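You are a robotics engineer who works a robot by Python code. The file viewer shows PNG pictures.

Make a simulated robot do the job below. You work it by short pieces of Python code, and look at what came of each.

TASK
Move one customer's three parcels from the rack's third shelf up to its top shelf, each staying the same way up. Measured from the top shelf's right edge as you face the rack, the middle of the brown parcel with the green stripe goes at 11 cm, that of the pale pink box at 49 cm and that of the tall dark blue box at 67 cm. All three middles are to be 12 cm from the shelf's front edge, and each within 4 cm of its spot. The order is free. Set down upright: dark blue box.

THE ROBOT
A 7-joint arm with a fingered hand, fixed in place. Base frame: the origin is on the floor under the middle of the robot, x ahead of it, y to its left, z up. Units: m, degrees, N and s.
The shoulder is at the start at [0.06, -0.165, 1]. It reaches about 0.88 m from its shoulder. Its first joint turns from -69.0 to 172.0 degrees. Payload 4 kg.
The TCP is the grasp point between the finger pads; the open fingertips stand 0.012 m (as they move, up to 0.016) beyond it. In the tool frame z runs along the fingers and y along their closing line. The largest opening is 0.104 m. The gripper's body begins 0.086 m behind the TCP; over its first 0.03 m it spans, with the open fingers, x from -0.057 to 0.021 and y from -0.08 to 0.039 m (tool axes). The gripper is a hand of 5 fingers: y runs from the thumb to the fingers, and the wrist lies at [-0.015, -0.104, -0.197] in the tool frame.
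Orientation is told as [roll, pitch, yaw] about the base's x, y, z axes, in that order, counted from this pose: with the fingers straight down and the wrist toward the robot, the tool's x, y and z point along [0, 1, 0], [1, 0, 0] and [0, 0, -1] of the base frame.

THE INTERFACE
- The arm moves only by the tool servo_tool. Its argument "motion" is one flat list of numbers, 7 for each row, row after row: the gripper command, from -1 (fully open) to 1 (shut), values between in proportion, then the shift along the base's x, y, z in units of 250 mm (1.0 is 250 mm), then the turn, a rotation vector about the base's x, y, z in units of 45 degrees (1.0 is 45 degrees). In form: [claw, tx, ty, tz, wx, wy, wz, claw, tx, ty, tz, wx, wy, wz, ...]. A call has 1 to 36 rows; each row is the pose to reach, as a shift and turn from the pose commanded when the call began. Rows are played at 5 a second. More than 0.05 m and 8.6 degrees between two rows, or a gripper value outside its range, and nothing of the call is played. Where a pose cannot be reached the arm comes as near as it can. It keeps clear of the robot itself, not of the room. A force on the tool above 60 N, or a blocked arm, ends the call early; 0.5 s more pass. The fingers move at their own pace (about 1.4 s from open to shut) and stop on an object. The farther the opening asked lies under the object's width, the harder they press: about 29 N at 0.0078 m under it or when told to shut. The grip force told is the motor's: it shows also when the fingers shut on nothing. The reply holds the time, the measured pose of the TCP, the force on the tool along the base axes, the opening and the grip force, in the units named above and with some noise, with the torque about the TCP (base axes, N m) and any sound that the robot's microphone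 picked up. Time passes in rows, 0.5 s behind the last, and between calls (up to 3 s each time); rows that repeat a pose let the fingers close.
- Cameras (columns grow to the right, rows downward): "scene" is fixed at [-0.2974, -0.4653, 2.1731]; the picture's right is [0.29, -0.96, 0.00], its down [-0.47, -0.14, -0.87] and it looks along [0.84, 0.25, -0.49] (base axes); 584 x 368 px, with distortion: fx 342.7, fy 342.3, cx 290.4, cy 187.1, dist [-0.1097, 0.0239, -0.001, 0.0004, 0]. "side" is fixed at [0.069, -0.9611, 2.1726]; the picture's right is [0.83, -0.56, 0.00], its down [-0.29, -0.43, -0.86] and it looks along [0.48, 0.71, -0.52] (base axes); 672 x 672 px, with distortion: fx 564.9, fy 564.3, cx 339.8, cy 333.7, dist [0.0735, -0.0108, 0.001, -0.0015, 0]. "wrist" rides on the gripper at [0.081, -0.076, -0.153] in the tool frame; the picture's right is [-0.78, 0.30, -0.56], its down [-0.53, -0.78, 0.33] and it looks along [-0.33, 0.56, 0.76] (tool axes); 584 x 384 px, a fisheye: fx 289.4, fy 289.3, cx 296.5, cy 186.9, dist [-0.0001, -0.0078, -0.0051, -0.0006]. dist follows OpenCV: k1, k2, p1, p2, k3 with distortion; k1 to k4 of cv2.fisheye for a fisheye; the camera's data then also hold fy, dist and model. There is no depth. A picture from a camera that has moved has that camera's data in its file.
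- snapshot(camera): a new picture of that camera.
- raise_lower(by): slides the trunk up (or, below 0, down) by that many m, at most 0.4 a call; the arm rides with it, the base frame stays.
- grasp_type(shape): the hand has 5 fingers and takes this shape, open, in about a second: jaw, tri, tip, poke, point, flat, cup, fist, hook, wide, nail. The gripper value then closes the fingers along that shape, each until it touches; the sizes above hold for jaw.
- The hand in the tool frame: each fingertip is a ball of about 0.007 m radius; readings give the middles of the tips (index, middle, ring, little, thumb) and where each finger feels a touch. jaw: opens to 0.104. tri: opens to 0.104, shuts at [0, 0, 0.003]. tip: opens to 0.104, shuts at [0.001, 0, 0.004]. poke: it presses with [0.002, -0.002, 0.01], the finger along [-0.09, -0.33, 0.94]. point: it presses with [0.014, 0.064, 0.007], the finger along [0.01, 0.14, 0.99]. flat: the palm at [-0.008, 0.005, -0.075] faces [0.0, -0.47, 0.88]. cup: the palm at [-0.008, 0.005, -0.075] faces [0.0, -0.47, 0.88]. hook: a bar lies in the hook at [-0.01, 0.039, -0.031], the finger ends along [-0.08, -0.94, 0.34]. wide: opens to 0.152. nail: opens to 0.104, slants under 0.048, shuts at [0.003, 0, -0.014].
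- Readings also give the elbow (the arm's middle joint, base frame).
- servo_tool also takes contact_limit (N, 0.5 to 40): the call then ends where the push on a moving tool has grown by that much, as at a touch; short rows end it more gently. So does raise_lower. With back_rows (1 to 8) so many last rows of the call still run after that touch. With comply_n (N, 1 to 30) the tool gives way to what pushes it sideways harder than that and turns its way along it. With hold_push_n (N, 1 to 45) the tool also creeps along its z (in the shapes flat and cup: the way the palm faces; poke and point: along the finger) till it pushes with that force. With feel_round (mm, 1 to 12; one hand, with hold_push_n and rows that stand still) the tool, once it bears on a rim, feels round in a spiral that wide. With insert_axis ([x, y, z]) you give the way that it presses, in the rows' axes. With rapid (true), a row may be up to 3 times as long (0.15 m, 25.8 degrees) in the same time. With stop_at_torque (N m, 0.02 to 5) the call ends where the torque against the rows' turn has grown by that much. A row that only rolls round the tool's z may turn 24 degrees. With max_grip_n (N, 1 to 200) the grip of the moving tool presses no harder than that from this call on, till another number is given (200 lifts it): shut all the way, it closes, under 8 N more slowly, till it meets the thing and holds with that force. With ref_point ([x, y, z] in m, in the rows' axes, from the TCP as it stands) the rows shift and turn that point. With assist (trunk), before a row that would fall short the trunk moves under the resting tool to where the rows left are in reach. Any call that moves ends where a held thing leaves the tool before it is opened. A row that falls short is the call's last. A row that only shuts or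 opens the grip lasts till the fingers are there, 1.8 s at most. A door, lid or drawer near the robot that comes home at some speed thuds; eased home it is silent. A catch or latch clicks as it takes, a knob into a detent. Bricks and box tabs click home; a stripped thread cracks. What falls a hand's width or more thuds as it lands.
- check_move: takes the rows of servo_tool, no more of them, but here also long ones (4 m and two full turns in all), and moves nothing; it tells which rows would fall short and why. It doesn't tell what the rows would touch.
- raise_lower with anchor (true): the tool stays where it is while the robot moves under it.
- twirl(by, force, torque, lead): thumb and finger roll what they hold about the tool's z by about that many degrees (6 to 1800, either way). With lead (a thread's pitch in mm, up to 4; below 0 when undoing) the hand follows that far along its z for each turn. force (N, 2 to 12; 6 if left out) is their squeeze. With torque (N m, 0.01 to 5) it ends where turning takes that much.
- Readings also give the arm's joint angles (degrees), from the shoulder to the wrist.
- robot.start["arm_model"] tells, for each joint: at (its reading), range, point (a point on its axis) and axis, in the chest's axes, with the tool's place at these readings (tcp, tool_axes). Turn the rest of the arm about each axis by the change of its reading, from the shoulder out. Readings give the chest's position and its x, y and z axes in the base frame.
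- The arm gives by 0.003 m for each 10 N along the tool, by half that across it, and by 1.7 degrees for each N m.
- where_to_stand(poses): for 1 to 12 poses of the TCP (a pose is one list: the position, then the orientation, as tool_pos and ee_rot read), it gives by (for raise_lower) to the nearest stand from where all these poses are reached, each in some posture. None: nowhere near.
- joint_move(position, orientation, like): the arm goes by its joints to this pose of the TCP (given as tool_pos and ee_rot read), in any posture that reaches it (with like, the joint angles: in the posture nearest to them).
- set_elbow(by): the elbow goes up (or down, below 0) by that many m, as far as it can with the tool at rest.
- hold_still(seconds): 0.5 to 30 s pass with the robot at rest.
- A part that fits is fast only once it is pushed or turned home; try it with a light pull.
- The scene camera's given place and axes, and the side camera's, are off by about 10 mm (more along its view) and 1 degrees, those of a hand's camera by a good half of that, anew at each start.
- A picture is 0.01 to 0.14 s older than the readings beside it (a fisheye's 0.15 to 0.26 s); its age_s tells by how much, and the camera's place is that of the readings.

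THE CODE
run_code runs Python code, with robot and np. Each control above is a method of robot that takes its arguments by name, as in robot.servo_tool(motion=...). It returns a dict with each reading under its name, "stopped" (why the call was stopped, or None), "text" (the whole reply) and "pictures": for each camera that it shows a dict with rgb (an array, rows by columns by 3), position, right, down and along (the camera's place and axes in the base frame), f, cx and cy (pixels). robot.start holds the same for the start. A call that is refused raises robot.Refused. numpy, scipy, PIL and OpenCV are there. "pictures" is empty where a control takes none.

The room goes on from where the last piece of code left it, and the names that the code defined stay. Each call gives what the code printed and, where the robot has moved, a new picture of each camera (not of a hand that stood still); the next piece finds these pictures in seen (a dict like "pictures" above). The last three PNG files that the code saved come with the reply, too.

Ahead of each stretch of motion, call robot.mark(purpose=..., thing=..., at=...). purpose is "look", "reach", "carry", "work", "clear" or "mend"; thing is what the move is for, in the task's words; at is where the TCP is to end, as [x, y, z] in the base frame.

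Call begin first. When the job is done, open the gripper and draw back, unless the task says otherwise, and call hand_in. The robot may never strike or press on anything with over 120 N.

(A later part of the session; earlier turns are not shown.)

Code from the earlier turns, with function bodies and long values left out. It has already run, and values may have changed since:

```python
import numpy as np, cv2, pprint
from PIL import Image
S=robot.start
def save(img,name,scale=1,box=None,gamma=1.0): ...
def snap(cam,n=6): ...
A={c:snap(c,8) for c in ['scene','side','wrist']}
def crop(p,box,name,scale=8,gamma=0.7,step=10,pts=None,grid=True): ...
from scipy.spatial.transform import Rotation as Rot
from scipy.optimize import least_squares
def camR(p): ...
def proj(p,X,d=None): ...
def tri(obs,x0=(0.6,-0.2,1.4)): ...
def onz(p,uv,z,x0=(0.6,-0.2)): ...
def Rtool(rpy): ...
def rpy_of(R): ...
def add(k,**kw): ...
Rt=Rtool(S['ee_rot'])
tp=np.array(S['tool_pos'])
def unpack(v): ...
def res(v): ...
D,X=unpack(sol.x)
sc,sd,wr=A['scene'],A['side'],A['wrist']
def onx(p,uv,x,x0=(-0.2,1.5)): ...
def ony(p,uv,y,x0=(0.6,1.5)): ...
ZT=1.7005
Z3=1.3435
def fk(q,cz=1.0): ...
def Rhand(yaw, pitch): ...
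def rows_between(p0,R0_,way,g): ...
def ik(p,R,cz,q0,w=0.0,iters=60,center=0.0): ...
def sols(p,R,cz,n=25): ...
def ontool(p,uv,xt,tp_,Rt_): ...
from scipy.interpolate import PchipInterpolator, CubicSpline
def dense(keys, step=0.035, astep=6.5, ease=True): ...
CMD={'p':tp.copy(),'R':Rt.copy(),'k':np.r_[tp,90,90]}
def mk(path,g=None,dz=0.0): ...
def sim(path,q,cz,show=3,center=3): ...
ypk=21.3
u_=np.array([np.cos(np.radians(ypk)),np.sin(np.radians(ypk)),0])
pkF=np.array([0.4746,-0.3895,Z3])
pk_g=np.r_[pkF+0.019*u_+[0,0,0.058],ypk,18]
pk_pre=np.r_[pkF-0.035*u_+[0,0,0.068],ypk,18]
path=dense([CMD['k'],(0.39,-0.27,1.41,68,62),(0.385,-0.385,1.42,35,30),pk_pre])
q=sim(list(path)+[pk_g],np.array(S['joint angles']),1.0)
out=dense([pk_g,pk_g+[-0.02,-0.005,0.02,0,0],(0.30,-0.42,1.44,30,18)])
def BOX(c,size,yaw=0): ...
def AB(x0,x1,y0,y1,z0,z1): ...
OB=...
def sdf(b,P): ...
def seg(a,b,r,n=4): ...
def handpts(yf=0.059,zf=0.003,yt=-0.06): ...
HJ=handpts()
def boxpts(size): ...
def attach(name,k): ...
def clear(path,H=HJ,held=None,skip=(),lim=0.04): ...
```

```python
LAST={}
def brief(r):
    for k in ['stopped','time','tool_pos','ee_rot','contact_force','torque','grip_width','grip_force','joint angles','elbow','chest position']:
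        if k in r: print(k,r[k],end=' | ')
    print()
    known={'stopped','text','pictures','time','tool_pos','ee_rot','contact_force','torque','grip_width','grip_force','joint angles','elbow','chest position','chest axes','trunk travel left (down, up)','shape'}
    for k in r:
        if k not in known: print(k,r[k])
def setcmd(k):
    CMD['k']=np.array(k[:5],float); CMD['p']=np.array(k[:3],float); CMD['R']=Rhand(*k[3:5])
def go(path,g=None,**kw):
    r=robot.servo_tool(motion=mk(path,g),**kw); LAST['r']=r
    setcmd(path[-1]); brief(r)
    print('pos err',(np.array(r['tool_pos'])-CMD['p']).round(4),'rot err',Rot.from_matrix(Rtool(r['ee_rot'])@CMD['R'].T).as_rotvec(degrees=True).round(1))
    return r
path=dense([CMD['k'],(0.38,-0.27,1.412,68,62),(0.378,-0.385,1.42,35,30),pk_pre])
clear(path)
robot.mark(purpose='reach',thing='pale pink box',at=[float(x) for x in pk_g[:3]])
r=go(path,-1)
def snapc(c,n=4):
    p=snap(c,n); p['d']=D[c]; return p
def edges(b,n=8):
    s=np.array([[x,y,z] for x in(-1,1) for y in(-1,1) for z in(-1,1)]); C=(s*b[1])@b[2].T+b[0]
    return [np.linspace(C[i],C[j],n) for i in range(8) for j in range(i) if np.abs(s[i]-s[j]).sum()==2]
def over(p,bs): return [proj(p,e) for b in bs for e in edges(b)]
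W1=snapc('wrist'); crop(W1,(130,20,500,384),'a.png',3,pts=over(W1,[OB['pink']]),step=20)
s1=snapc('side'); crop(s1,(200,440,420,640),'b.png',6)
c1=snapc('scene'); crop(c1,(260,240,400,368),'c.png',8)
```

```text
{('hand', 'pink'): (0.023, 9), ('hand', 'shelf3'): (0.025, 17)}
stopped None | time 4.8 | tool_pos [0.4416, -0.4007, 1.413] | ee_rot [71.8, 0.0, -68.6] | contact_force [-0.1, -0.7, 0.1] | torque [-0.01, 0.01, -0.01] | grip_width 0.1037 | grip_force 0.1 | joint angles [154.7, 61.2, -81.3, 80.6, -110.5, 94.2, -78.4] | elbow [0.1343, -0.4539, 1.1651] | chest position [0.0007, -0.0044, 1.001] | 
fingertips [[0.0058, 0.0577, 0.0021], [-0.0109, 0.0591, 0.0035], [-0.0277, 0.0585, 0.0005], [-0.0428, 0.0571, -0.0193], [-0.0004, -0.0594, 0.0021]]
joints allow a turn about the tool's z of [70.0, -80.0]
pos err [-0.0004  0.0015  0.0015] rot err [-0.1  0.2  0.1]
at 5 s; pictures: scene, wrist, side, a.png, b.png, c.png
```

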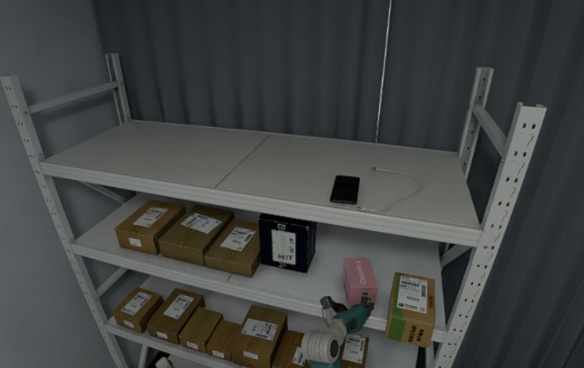

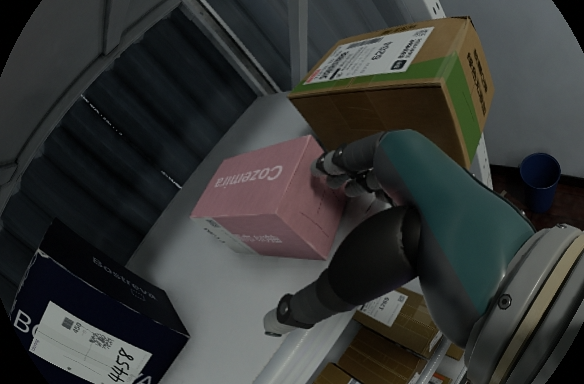

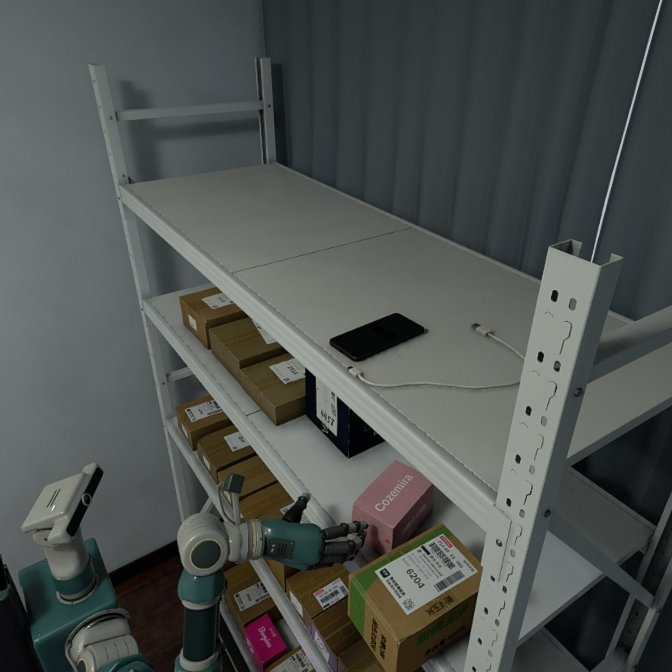

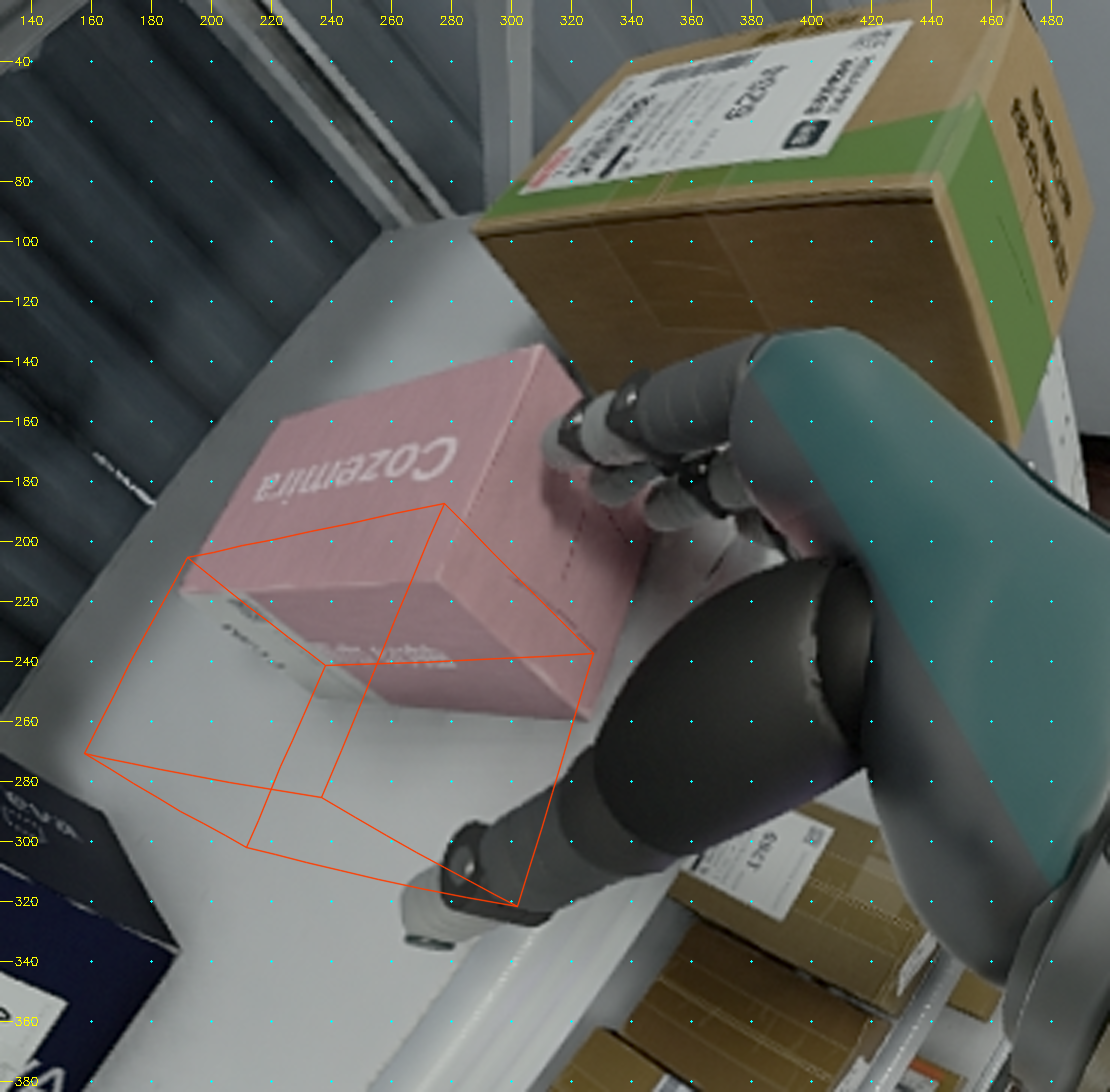

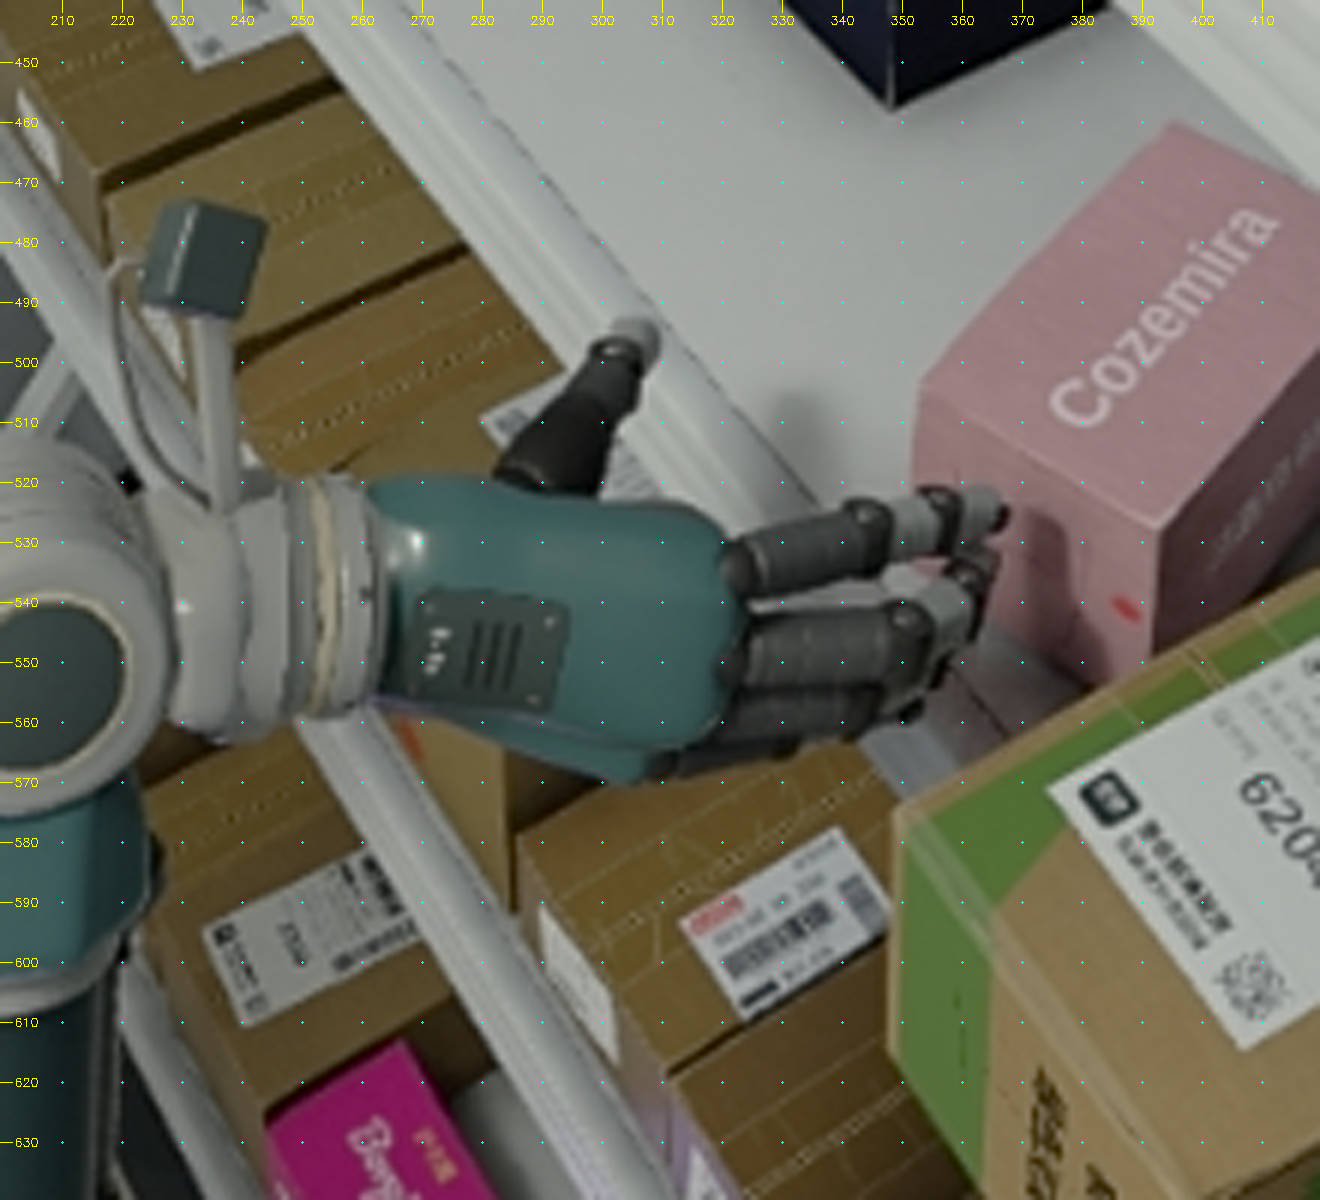

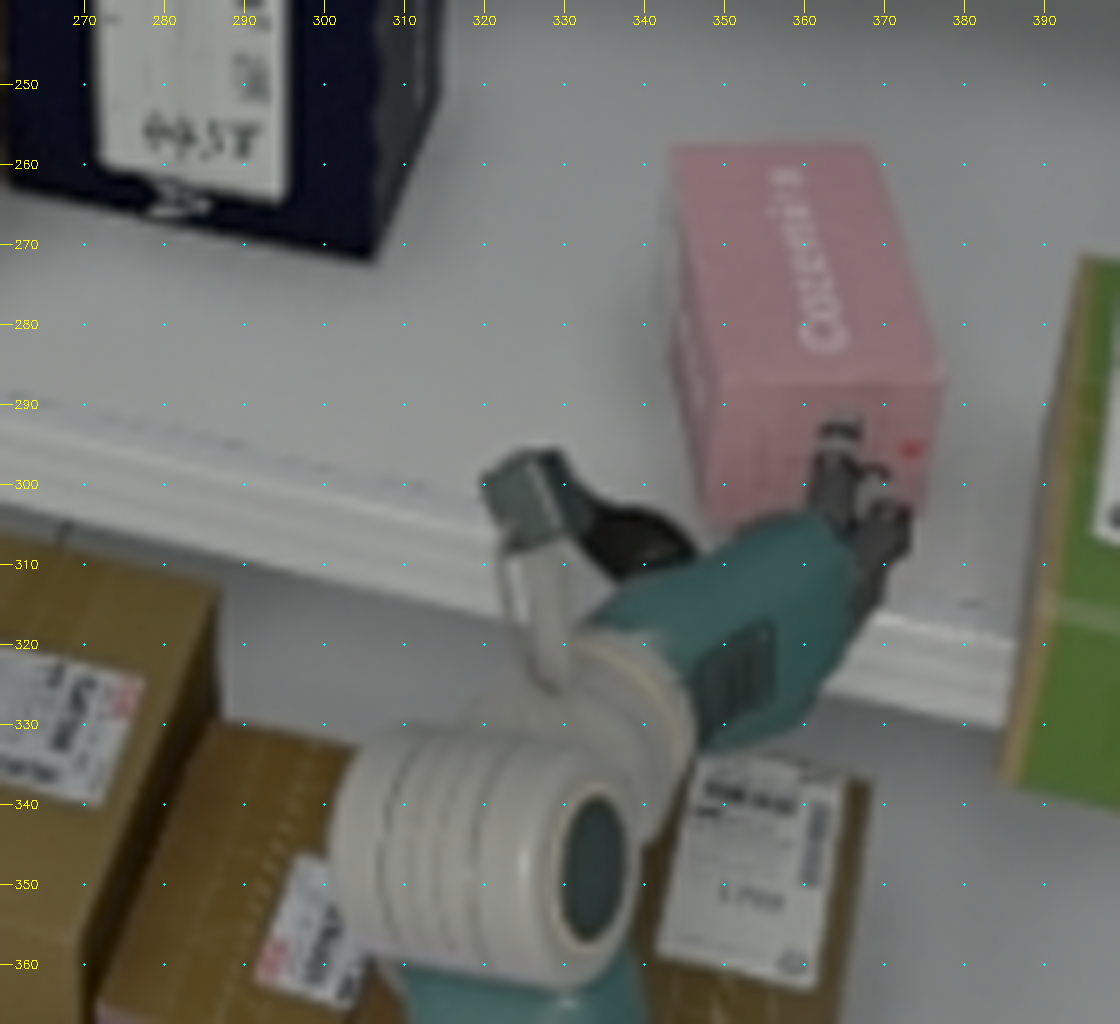

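```python
print(r['text'])
def fitbox(size,z0,obs,x0,free_size=False):
    # obs: (cam, corner signs (sx,sy,sz), uv)
    def f(v):
        sz=np.array(size) if not free_size else v[3:6]
        b=BOX([v[0],v[1],z0+sz[2]/2],sz,v[2]); return np.concatenate([proj(p,b[0]+b[2]@(b[1]*np.array(s)))[0]-uv for p,s,uv in obs])
    r=least_squares(f,list(x0)+(list(size) if free_size else []),loss='soft_l1'); print(r.x,r.fun.round(1)); v=r.x; sz=np.array(size) if not free_size else v[3:6]
    return BOX([v[0],v[1],z0+sz[2]/2],sz,v[2]),v[2]
obs=[(c1,(1,1,1),(343.2,257.6)),(c1,(1,-1,1),(368.3,257.3)),(c1,(-1,-1,1),(377.6,286.5)),(c1,(-1,1,-1),(348,305.3)),
(s1,(1,1,1),(395.3,459.6)),(s1,(-1,-1,1),(392.7,527.7)),
(W1,(-1,-1,1),(310,134)),(W1,(1,-1,1),(224,160)),(W1,(1,1,1),(189,217)),(W1,(-1,1,-1),(325.5,260))]
pb,ypk2=fitbox([.134,.084,.078],Z3,obs,(0.55,-0.42,22))
pb2,_=fitbox([.134,.084,.078],Z3,obs,(0.55,-0.42,22),True)
for nm,a,b in [('a',A['scene'],c1),('b',A['side'],s1)]:
    d=np.abs(a['rgb']/a['rgb'].mean()-b['rgb']/b['rgb'].mean()).max(2); Image.fromarray(cv2.resize(np.clip(d*500,0,255).astype(np.uint8),None,fx=1.5,fy=1.5)).save(nm+'.png')
crop(W1,(0,0,584,384),'c.png',3,pts=over(W1,[pb,OB['brown'],OB['blue']]),step=20)
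```

```text
time: 4.8
tool_pos: [0.4416, -0.4007, 1.413]
ee_rot: [71.8, 0.0, -68.6]
contact_force: [-0.1, -0.7, 0.1]
torque: [-0.01, 0.01, -0.01]
grip_width: 0.1037
grip_force: 0.1
shape: jaw
fingertips: [[0.0058, 0.0577, 0.0021], [-0.0109, 0.0591, 0.0035], [-0.0277, 0.0585, 0.0005], [-0.0428, 0.0571, -0.0193], [-0.0004, -0.0594, 0.0021]]
joint angles: [154.7, 61.2, -81.3, 80.6, -110.5, 94.2, -78.4]
elbow: [0.1343, -0.4539, 1.1651]
joints allow a turn about the tool's z of: [70.0, -80.0]
trunk travel left (down, up): [-0.495, 0.415]
chest position: [0.0007, -0.0044, 1.001]
chest axes: [[1.0, 0.0, -0.0011], [0.0, 1.0, 0.0037], [0.0011, -0.0037, 1.0]]
[ 0.5519 -0.427  17.5345] [ 0.2  0.   0.4 -0.1  0.  -0.1 -0.5 -0.1 -0.4 -0.1 -0.1  0.1 -0.5 -0.2 -0.6 -0.8 -0.5 -0.5  0.8  0.4]
[ 0.5527 -0.4271 17.5764  0.1342  0.084   0.077 ] [ 0.3  0.1  0.4 -0.   0.1  0.  -0.5 -0.2 -0.1  0.1  0.3  0.4 -0.3  0.5 -0.3 -0.3 -0.1 -0.   0.4  0.1]
at 5 s; pictures: a.png, b.png, c.png
```

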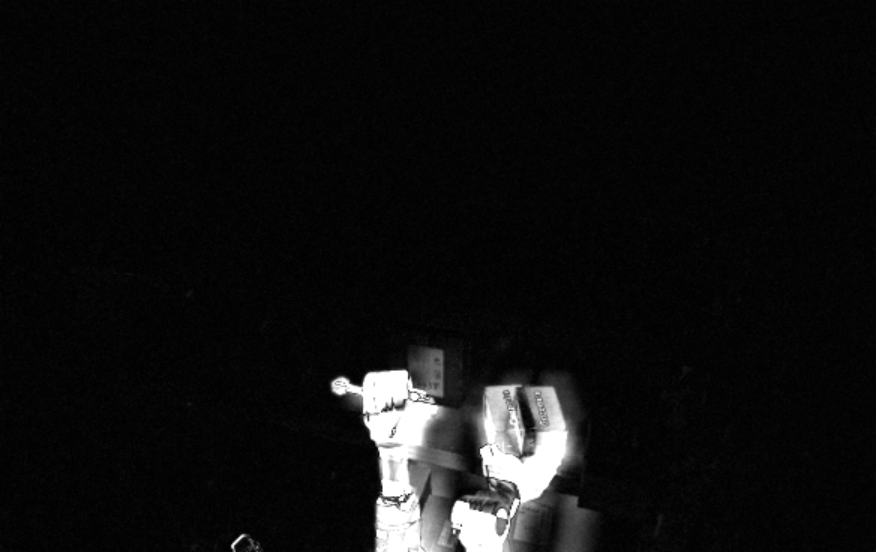

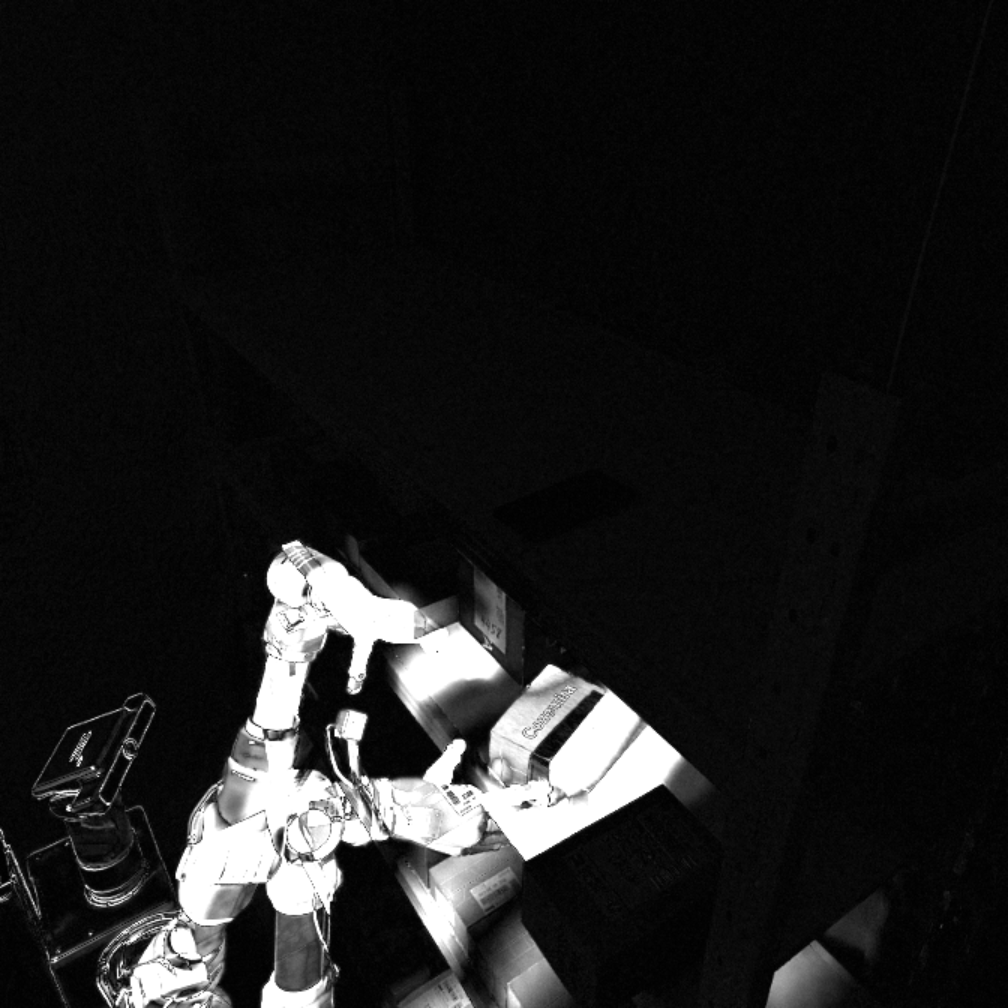

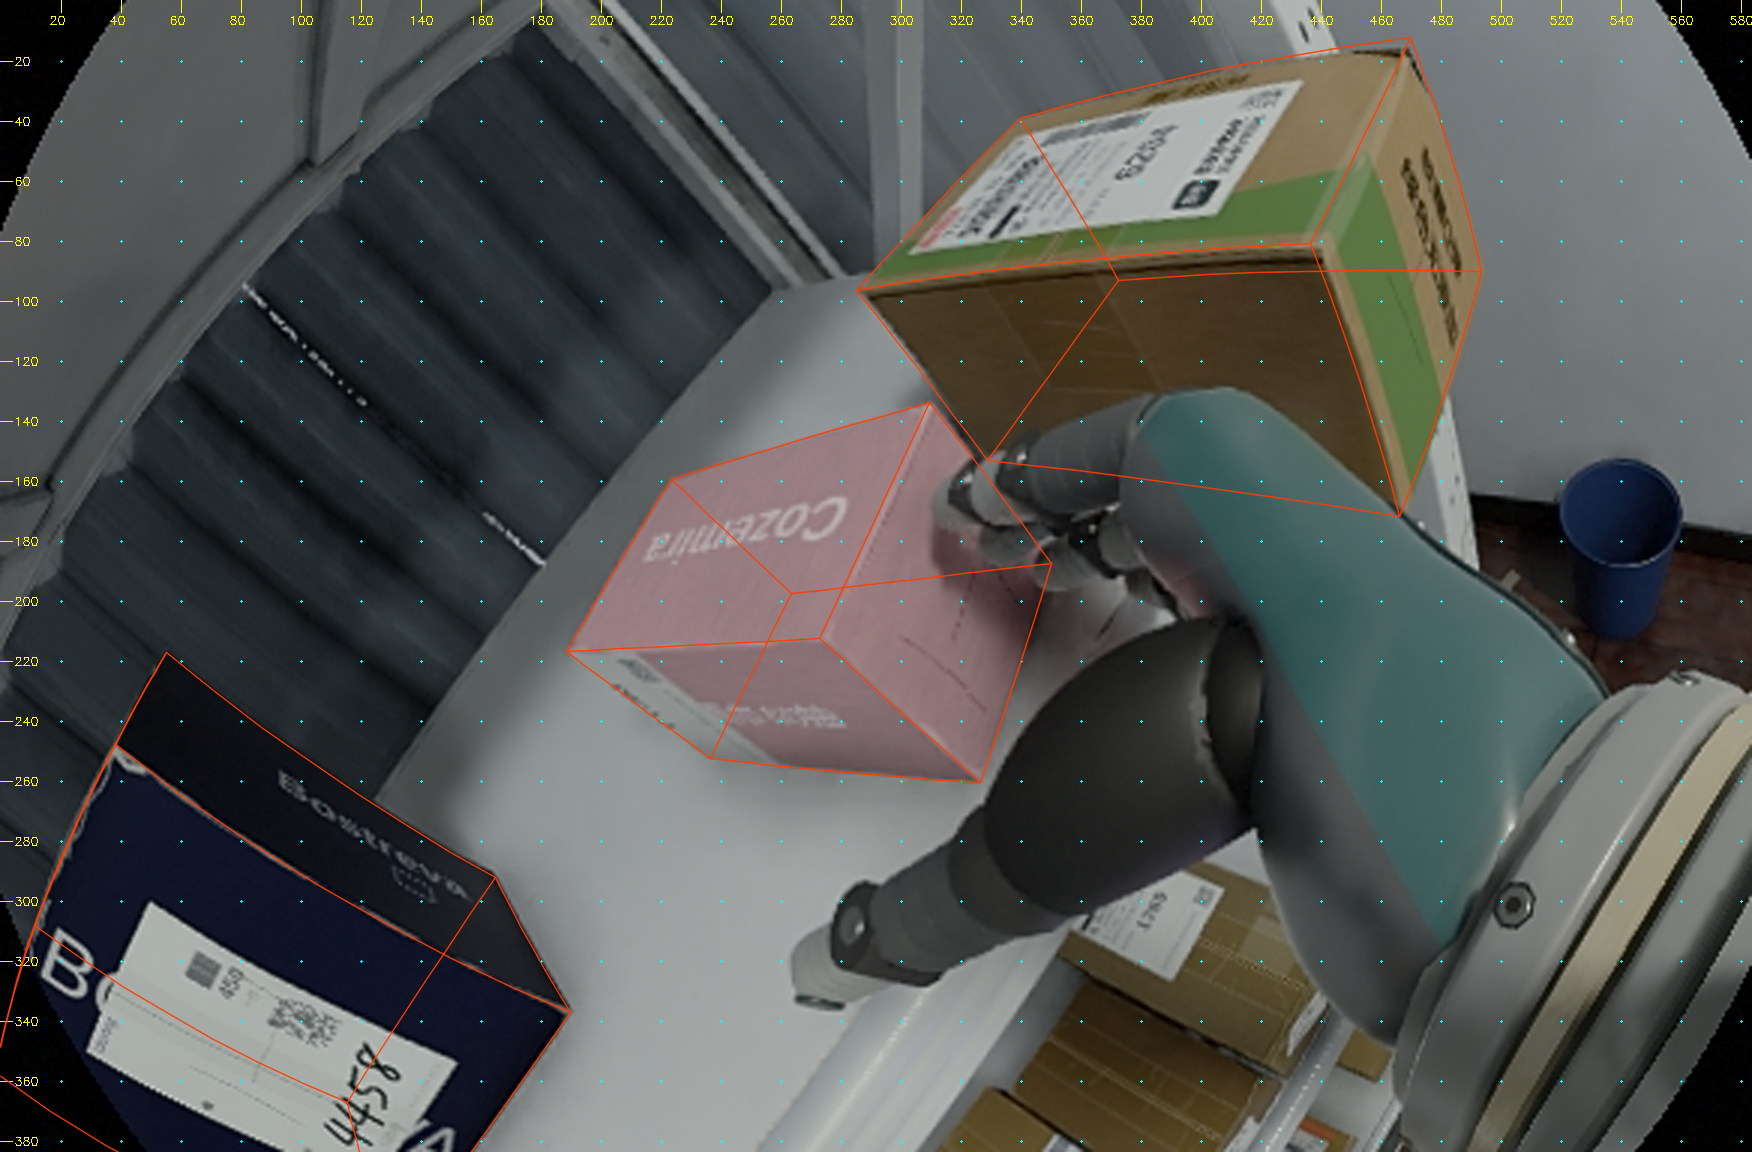

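```python
OB['pink']=BOX([.5523,-.427,Z3+.039],[.134,.084,.078],17.5)
tp1=np.array(r['tool_pos']); R1=Rtool(r['ee_rot'])
def tool(P): return (R1.T@(P-tp1)).round(3)
for nm,o in [('idxPIP',[(s1,(343.5,525.3)),(W1,(337.5,152))]),('idxDIP',[(s1,(355.5,522.5)),(W1,(320.5,159))]),('thumbIP',[(s1,(302,497.5)),(W1,(283.5,307.5))]),
 ('midPIP',[(s1,(351,546)),(c1,(370.3,306))]),('midDIP',[(s1,(361,536)),(c1,(368.5,298.5))]),('idxMCP',[(s1,(322,534)),(c1,(363,305))])]:
    P,e=tri(o); print(nm,tool(P),e.round(1))
for nm,uv,xt in [('midPIP',(351,547),-0.011),('midDIP',(360.5,537.5),-0.011),('midMCP',(320,549),-0.013),('idxPIP',(344,529),0.006),('idxDIP',(356,526.5),0.006),('idxtip',(363.5,525),0.006),('idxMCP',(318,535),0.006)]:
    print(nm,ontool(s1,uv,xt,tp1,R1))
tips1=tp1+np.array(r['fingertips'])@R1.T
crop(s1,(285,485,385,580),'a.png',12,gamma=0.5,pts=list(proj(s1,tips1)))
crop(c1,(325,280,390,340),'b.png',16,gamma=0.5,pts=list(proj(c1,tips1)))
```

```text
idxPIP [ 0.017  0.043 -0.039] [ 0.1 -0.3  0.1  0. ]
idxDIP [ 0.015  0.051 -0.016] [-0.   0.1 -0.1 -0. ]
thumbIP [ 0.011 -0.053 -0.023] [-0.3  0.8 -0.3 -0. ]
midPIP [-0.012  0.063 -0.038] [-0.1  0.3 -0.2 -0.6]
midDIP [-0.004  0.065 -0.013] [ 0.  -0.   0.   0.1]
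idxMCP [ 0.015  0.03  -0.081] [ 0.1 -0.3  0.2  0.5]
midPIP [-0.011  0.064 -0.041]
midDIP [-0.011  0.062 -0.008]
midMCP [-0.013  0.031 -0.079]
idxPIP [ 0.006  0.042 -0.033]
idxDIP [ 0.006  0.052 -0.012]
idxtip [0.006 0.059 0.002]
idxMCP [ 0.006  0.021 -0.077]
at 5 s; pictures: a.png, b.png
```

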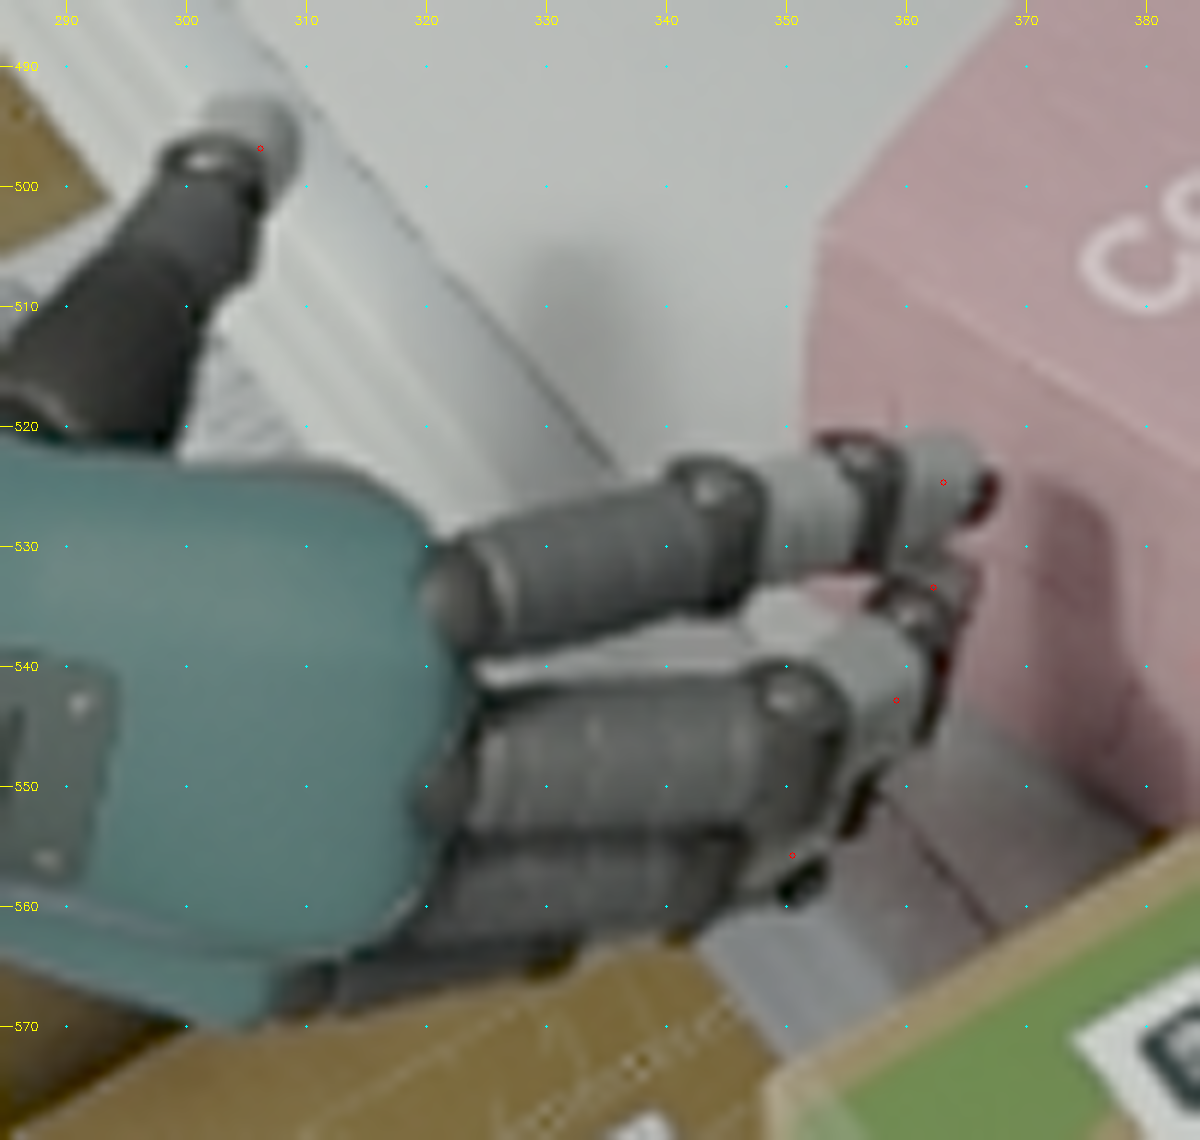

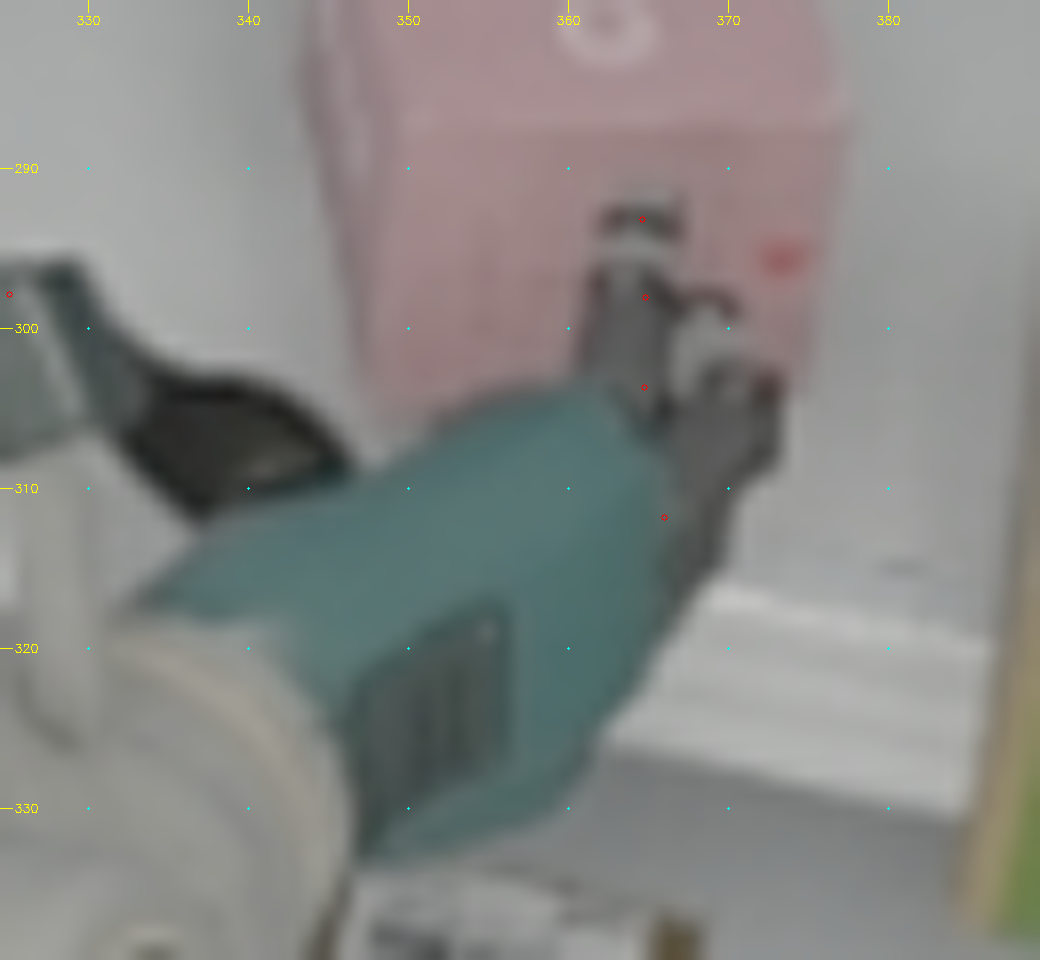

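```python
def handpts2(F,thumb):
    H=[]
    for x,pts in F:
        for (a,b,rr) in zip(pts[:-1],pts[1:],[0.0105,0.009,0.0075]): H+=seg([x,*a],[x,*b],rr,6)
    for (a,b,rr) in zip(thumb[:-1],thumb[1:],[0.014,0.0105,0.008]): H+=seg([0,*a],[0,*b],rr,6)
    for x in (0.005,-0.018,-0.04): H+=seg([x,0.022,-0.082],[x,-0.04,-0.125],0.018)
    H+=seg([-.015,-.05,-.125],[-.015,-.104,-.197],0.048)
    H+=seg([0.081,-0.076,-0.153],[0.09,-0.09,-0.175],0.025,2)
    return np.array(H)
HJ=handpts2([(0.007,[(.021,-.077),(.043,-.037),(.052,-.014),(.058,.002)]),(-0.012,[(.031,-.079),(.063,-.04),(.064,-.011),(.059,.0035)]),(-0.029,[(.028,-.08),(.058,-.042),(.061,-.014),(.0585,0)]),(-0.046,[(.018,-.085),(.04,-.05),(.05,-.032),(.057,-.019)])],[(-.033,-.09),(-.046,-.048),(-.053,-.022),(-.0594,.002)])
OB['brown']=BOX([.4745,-.588,Z3+.047],[.178,.119,.094],-2)
for yaw in (8,11,14):
  for x,y in [(0.505,-0.441),(0.505,-0.443),(0.508,-0.442)]:
    k=np.array([x,y,Z3+0.058,yaw,18]); pth=dense([CMD['k'],(0.452,-0.432,1.406,yaw+1,18),(0.478,y,1.402,yaw,18),k],step=0.006)
    print(yaw,x,y,end=' '); clear(pth,HJ,lim=0.02)
    T=k[:3]+np.array(r['fingertips'])@Rhand(*k[3:]).T; L=(T-OB['pink'][0])@OB['pink'][2]; print('   tips depth',(L[:,0]+.067).round(3),'lat',L[:,1].round(3))
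```

```text
8 0.505 -0.441 {('hand', 'pink'): (-0.002, 16), ('hand', 'brown'): (0.008, 11), ('hand', 'shelf3'): (0.013, 16)}
   tips depth [ 0.012  0.008  0.    -0.023  0.029] lat [-0.057 -0.057 -0.055 -0.05   0.059]
8 0.505 -0.443 {('hand', 'pink'): (-0.0, 16), ('hand', 'brown'): (0.006, 11), ('hand', 'shelf3'): (0.013, 16)}
   tips depth [ 0.011  0.007 -0.001 -0.023  0.029] lat [-0.059 -0.059 -0.057 -0.052  0.057]
8 0.508 -0.442 {('hand', 'pink'): (-0.002, 17), ('hand', 'brown'): (0.007, 12), ('hand', 'shelf3'): (0.013, 17)}
   tips depth [ 0.014  0.01   0.003 -0.02   0.032] lat [-0.059 -0.059 -0.057 -0.052  0.057]
11 0.505 -0.441 {('hand', 'pink'): (-0.003, 16), ('hand', 'brown'): (0.006, 10), ('hand', 'shelf3'): (0.013, 16)}
   tips depth [ 0.015  0.011  0.003 -0.02   0.026] lat [-0.057 -0.058 -0.056 -0.052  0.06 ]
11 0.505 -0.443 {('hand', 'pink'): (-0.001, 16), ('hand', 'brown'): (0.004, 10), ('hand', 'shelf3'): (0.013, 16)}
   tips depth [ 0.014  0.01   0.002 -0.021  0.026] lat [-0.059 -0.06  -0.058 -0.054  0.058]
11 0.508 -0.442 {('hand', 'pink'): (-0.002, 17), ('hand', 'brown'): (0.005, 10), ('hand', 'shelf3'): (0.013, 17)}
   tips depth [ 0.017  0.014  0.006 -0.018  0.029] lat [-0.059 -0.06  -0.058 -0.054  0.058]
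14 0.505 -0.441 {('hand', 'pink'): (-0.003, 15), ('hand', 'brown'): (0.005, 10), ('hand', 'shelf3'): (0.013, 16)}
   tips depth [ 0.018  0.014  0.006 -0.017  0.023] lat [-0.057 -0.058 -0.057 -0.054  0.06 ]
14 0.505 -0.443 {('hand', 'pink'): (-0.001, 15), ('hand', 'brown'): (0.003, 10), ('hand', 'shelf3'): (0.013, 16)}
   tips depth [ 0.017  0.013  0.005 -0.018  0.023] lat [-0.059 -0.06  -0.059 -0.056  0.058]
14 0.508 -0.442 {('hand', 'pink'): (-0.002, 17), ('hand', 'brown'): (0.004, 10), ('hand', 'shelf3'): (0.013, 17)}
   tips depth [ 0.02   0.017  0.009 -0.015  0.026] lat [-0.059 -0.06  -0.059 -0.056  0.058]
at 5 s; pictures: none, as the robot has not moved
```

```python
FT=np.array(r['fingertips'])
best=[]
for pitch in (18,25,32,40):
 for yaw in (8,11,14,17):
  for h in (0.056,0.06,0.064,0.068):
   for x in np.arange(0.502,0.53,0.003):
    for y in np.arange(-0.446,-0.430,0.002):
        k=np.array([x,y,Z3+h,yaw,pitch]); R=Rhand(yaw,pitch); W=HJ[:,:3]@R.T+k[:3]
        dp=(sdf(OB['pink'],W)-HJ[:,3]).min(); db=(sdf(OB['brown'],W)-HJ[:,3]).min(); ds=(sdf(OB['shelf3'],W)-HJ[:,3]).min()
        if dp<0.0005 or db<0.006 or ds<0.009: continue
        L=(k[:3]+FT@R.T-OB['pink'][0])@OB['pink'][2]; dep=np.minimum(L[:,0]+.067,0.039-L[:,2])
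        best.append((min(dep[0]+0.003,dep[1]-0.002,dep[2]+0.002,dep[4]-0.002),k.round(3),dep.round(3),round(dp,4),round(db,4),round(ds,4)))
best.sort(key=lambda a:-a[0])
for b in best[:10]: print(b)
```

```text
(np.float64(0.009656271757589286), array([ 0.523, -0.438,  1.412,  8.   , 40.   ]), array([ 0.007,  0.021,  0.009, -0.015,  0.012]), np.float64(0.0015), np.float64(0.0129), np.float64(0.0375))
(np.float64(0.009656271757589286), array([ 0.526, -0.438,  1.412,  8.   , 40.   ]), array([ 0.007,  0.021,  0.012, -0.013,  0.012]), np.float64(0.0008), np.float64(0.013), np.float64(0.0375))
(np.float64(0.009656271757589286), array([ 0.526, -0.436,  1.412,  8.   , 40.   ]), array([ 0.007,  0.021,  0.012, -0.012,  0.012]), np.float64(0.0008), np.float64(0.015), np.float64(0.0375))
(np.float64(0.009656271757589286), array([ 0.529, -0.436,  1.412,  8.   , 40.   ]), array([ 0.007,  0.021,  0.015, -0.009,  0.012]), np.float64(0.0015), np.float64(0.0151), np.float64(0.0375))
(np.float64(0.009656271757589286), array([ 0.52 , -0.438,  1.412, 11.   , 40.   ]), array([ 0.007,  0.021,  0.009, -0.016,  0.012]), np.float64(0.0015), np.float64(0.0115), np.float64(0.0375))
(np.float64(0.009656271757589286), array([ 0.523, -0.438,  1.412, 11.   , 40.   ]), array([ 0.007,  0.021,  0.012, -0.013,  0.012]), np.float64(0.0011), np.float64(0.0116), np.float64(0.0375))
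(np.float64(0.009656271757589286), array([ 0.523, -0.436,  1.412, 11.   , 40.   ]), array([ 0.007,  0.021,  0.012, -0.012,  0.012]), np.float64(0.0008), np.float64(0.0136), np.float64(0.0375))
(np.float64(0.009656271757589286), array([ 0.526, -0.436,  1.412, 11.   , 40.   ]), array([ 0.007,  0.021,  0.015, -0.009,  0.012]), np.float64(0.0014), np.float64(0.0137), np.float64(0.0375))
(np.float64(0.009656271757589286), array([ 0.529, -0.436,  1.412, 11.   , 40.   ]), array([ 0.007,  0.021,  0.018, -0.006,  0.012]), np.float64(0.0012), np.float64(0.0138), np.float64(0.0375))
(np.float64(0.009656271757589286), array([ 0.529, -0.434,  1.412, 11.   , 40.   ]), array([ 0.007,  0.021,  0.019, -0.006,  0.012]), np.float64(0.0007), np.float64(0.0158), np.float64(0.0375))
at 5 s; pictures: none, as the robot has not moved
```

```python
for pitch,kk in [(35,(0.522,-0.438,Z3+0.066,12)),(30,(0.517,-0.440,Z3+0.064,12))]:
    pk_g=np.r_[kk,pitch]
    path=dense([CMD['k'],(0.458,-0.432,1.42,14,pitch-6),(0.49,kk[1]-0.003,1.418,12,pitch),pk_g],step=0.018,astep=4)
    clear(dense([CMD['k'],(0.458,-0.432,1.42,14,pitch-6),(0.49,kk[1]-0.003,1.418,12,pitch),pk_g],step=0.005),HJ,lim=0.03)
    out=dense([pk_g,pk_g+[-0.012,0.01,0.018,0,0],(0.42,-0.40,1.44,8,pitch),(0.30,-0.40,1.44,5,pitch)])
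    clear(out,HJ,held=attach('pink',pk_g),skip=['pink'])
    print(len(path),len(out),robot.check_move(motion=mk(list(path)+list(out),-1))['text'])
    sim(list(path)+list(out),np.array(r['joint angles']),1.0,4)
```

```text
{('hand', 'shelf3'): (0.027, 0), ('hand', 'pink'): (0.0, 22), ('hand', 'brown'): (0.007, 15)}
{('held', 'shelf3'): (0.01, 0), ('hand', 'brown'): (0.015, 0)}
10 9 would fall short: row 17, 18, 19 (row 17: joint 1, 6 at its end (1 is at the shoulder); short by 0.027 m and 1.0 degrees; another posture of the arm reaches the last pose; with assist the robot looks for a place from which the rows are in reach)
fingertips at the last pose, as now bent (base frame): [[0.309, -0.456, 1.444], [0.3, -0.458, 1.429], [0.287, -0.459, 1.418], [0.263, -0.459, 1.416], [0.295, -0.34, 1.439]]
0 [ 0.442 -0.405  1.413 20.493 18.948] [ 153.   61.  -79.   79. -112.   95.  -80.] el [ 0.14 -0.45  1.16] wr [ 0.23 -0.37  1.46] 
4 [ 0.461 -0.434  1.42  13.579 30.069] [ 153.   51.  -80.   63. -120.  102.  -90.] el [ 0.16 -0.42  1.21] wr [ 0.26 -0.37  1.51] 
8 [ 0.517 -0.439  1.411 12.    35.   ] [ 150.   44.  -85.   50. -120.   97.  -94.] el [ 0.19 -0.39  1.23] wr [ 0.33 -0.37  1.51] 
12 [ 0.47  -0.41   1.437 10.406 35.   ] [ 156.   43.  -87.   54. -119.  104.  -91.] el [ 0.17 -0.38  1.24] wr [ 0.28 -0.34  1.54] 
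16 [ 0.336 -0.4    1.44   5.656 35.   ] [ 170.   49.  -92.   69. -115.  115.  -87.] el [ 0.1  -0.41  1.23] wr [ 0.16 -0.32  1.54] ERR 0.019
17 [ 0.312 -0.4    1.44   5.192 35.   ] [ 170.   51.  -89.   71. -117.  115.  -88.] el [ 0.1  -0.42  1.23] wr [ 0.15 -0.33  1.53] ERR 0.036
18 [ 0.3  -0.4   1.44  5.   35.  ] [ 170.   52.  -88.   72. -117.  115.  -89.] el [ 0.1  -0.42  1.22] wr [ 0.14 -0.33  1.53] ERR 0.045
{('hand', 'shelf3'): (0.026, 21), ('hand', 'pink'): (-0.002, 21), ('hand', 'brown'): (0.004, 14)}
{('hand', 'shelf3'): (0.036, 0), ('held', 'shelf3'): (0.01, 0), ('hand', 'brown'): (0.013, 0)}
9 9 would fall short: row 16, 17, 18 (row 16: joint 1, 6 at its end (1 is at the shoulder); short by 0.016 m and 0.0 degrees; another posture of the arm reaches the last pose; with assist the robot looks for a place from which the rows are in reach)
fingertips at the last pose, as now bent (base frame): [[0.309, -0.456, 1.444], [0.301, -0.458, 1.429], [0.289, -0.459, 1.416], [0.265, -0.459, 1.413], [0.295, -0.34, 1.439]]
0 [ 0.442 -0.406  1.413 20.255 18.562] [ 153.   61.  -79.   79. -112.   95.  -80.] el [ 0.14 -0.45  1.16] wr [ 0.23 -0.37  1.46] 
4 [ 0.473 -0.44   1.419 12.574 27.874] [ 151.   52.  -80.   64. -121.   99.  -88.] el [ 0.16 -0.42  1.2 ] wr [ 0.27 -0.38  1.5 ] 
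8 [ 0.517 -0.44   1.407 12.    30.   ] [ 148.   49.  -83.   58. -121.   95.  -89.] el [ 0.18 -0.41  1.21] wr [ 0.32 -0.37  1.49] 
12 [ 0.435 -0.401  1.44   8.629 30.   ] [ 157.   47.  -84.   65. -121.  107.  -85.] el [ 0.15 -0.4   1.23] wr [ 0.24 -0.32  1.53] 
15 [ 0.335 -0.4    1.44   5.615 30.   ] [ 170.   52.  -90.   74. -116.  115.  -83.] el [ 0.1  -0.42  1.22] wr [ 0.15 -0.32  1.52] ERR 0.009
16 [ 0.312 -0.4    1.44   5.176 30.   ] [ 170.   54.  -87.   76. -117.  115.  -84.] el [ 0.1  -0.43  1.21] wr [ 0.13 -0.32  1.52] ERR 0.026
17 [ 0.3  -0.4   1.44  5.   30.  ] [ 170.   55.  -86.   77. -117.  115.  -85.] el [ 0.09 -0.43  1.21] wr [ 0.13 -0.33  1.51] ERR 0.034
at 5 s; pictures: scene, wrist, side
```

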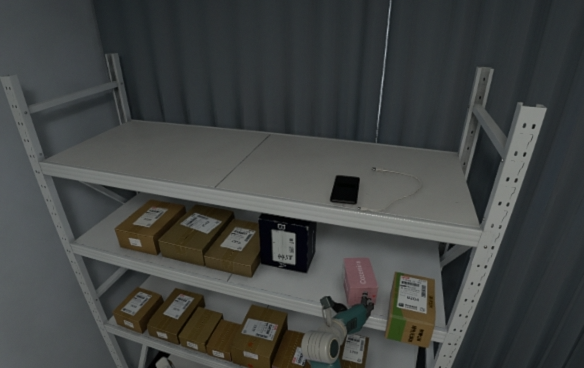

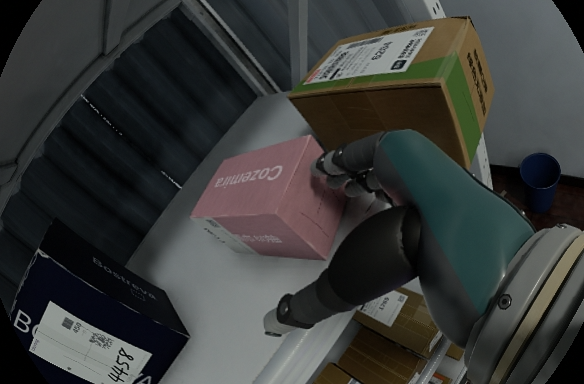

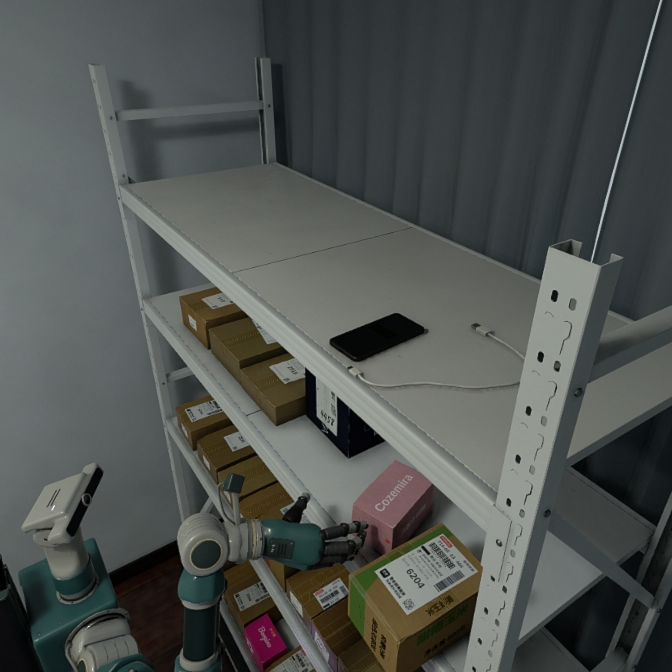

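```python
q1=np.array(r['joint angles'])
for pitch in (30,35):
  for y in (-0.36,-0.40,-0.43):
    for yaw in (0,12,25,40):
        q,e=ik((0.315,y,1.424),Rhand(yaw,pitch),1.0,q1,center=20,iters=80); print(pitch,y,yaw,q.round(0),round(e,3))
```

```text
30 -0.36 0 [ 170.   54.  -91.   85. -115.  115.  -73.] 0.045
30 -0.36 12 [ 170.   55.  -87.   82. -109.  115.  -79.] 0.022
30 -0.36 25 [ 170.   56.  -83.   77. -101.  115.  -86.] 0.0
30 -0.36 40 [161.  57. -69.  71. -97. 115. -96.] 0.0
30 -0.4 0 [ 170.   56.  -90.   81. -118.  115.  -79.] 0.034
30 -0.4 12 [ 170.   57.  -86.   78. -112.  115.  -85.] 0.014
30 -0.4 25 [ 168.   58.  -80.   73. -105.  115.  -93.] 0.0
30 -0.4 40 [ 161.   58.  -68.   65. -100.  115. -104.] 0.0
30 -0.43 0 [ 170.   57.  -90.   78. -121.  115.  -84.] 0.025
30 -0.43 12 [ 170.   58.  -85.   75. -114.  115.  -90.] 0.007
30 -0.43 25 [ 166.   58.  -76.   69. -109.  115.  -99.] 0.0
30 -0.43 40 [ 162.   58.  -68.   59. -103.  115. -110.] 0.0
35 -0.36 0 [ 170.   52.  -93.   80. -114.  115.  -77.] 0.055
35 -0.36 12 [ 170.   54.  -88.   79. -108.  115.  -83.] 0.033
35 -0.36 25 [ 170.   55.  -85.   74. -101.  115.  -90.] 0.012
35 -0.36 40 [ 167.   55.  -79.   67.  -94.  115. -101.] 0.0
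35 -0.4 0 [ 170.   53.  -92.   77. -118.  115.  -83.] 0.045
35 -0.4 12 [ 170.   55.  -88.   75. -111.  115.  -89.] 0.025
35 -0.4 25 [ 170.   56.  -84.   69. -104.  115.  -97.] 0.007
35 -0.4 40 [ 167.   56.  -78.   60.  -97.  115. -108.] 0.0
35 -0.43 0 [ 170.   54.  -91.   73. -121.  115.  -88.] 0.035
35 -0.43 12 [ 170.   56.  -87.   71. -114.  115.  -94.] 0.018
35 -0.43 25 [ 170.   56.  -84.   64. -107.  115. -103.] 0.003
35 -0.43 40 [ 167.   55.  -77.   55. -101.  115. -114.] 0.0
at 5 s; pictures: none, as the robot has not moved
```

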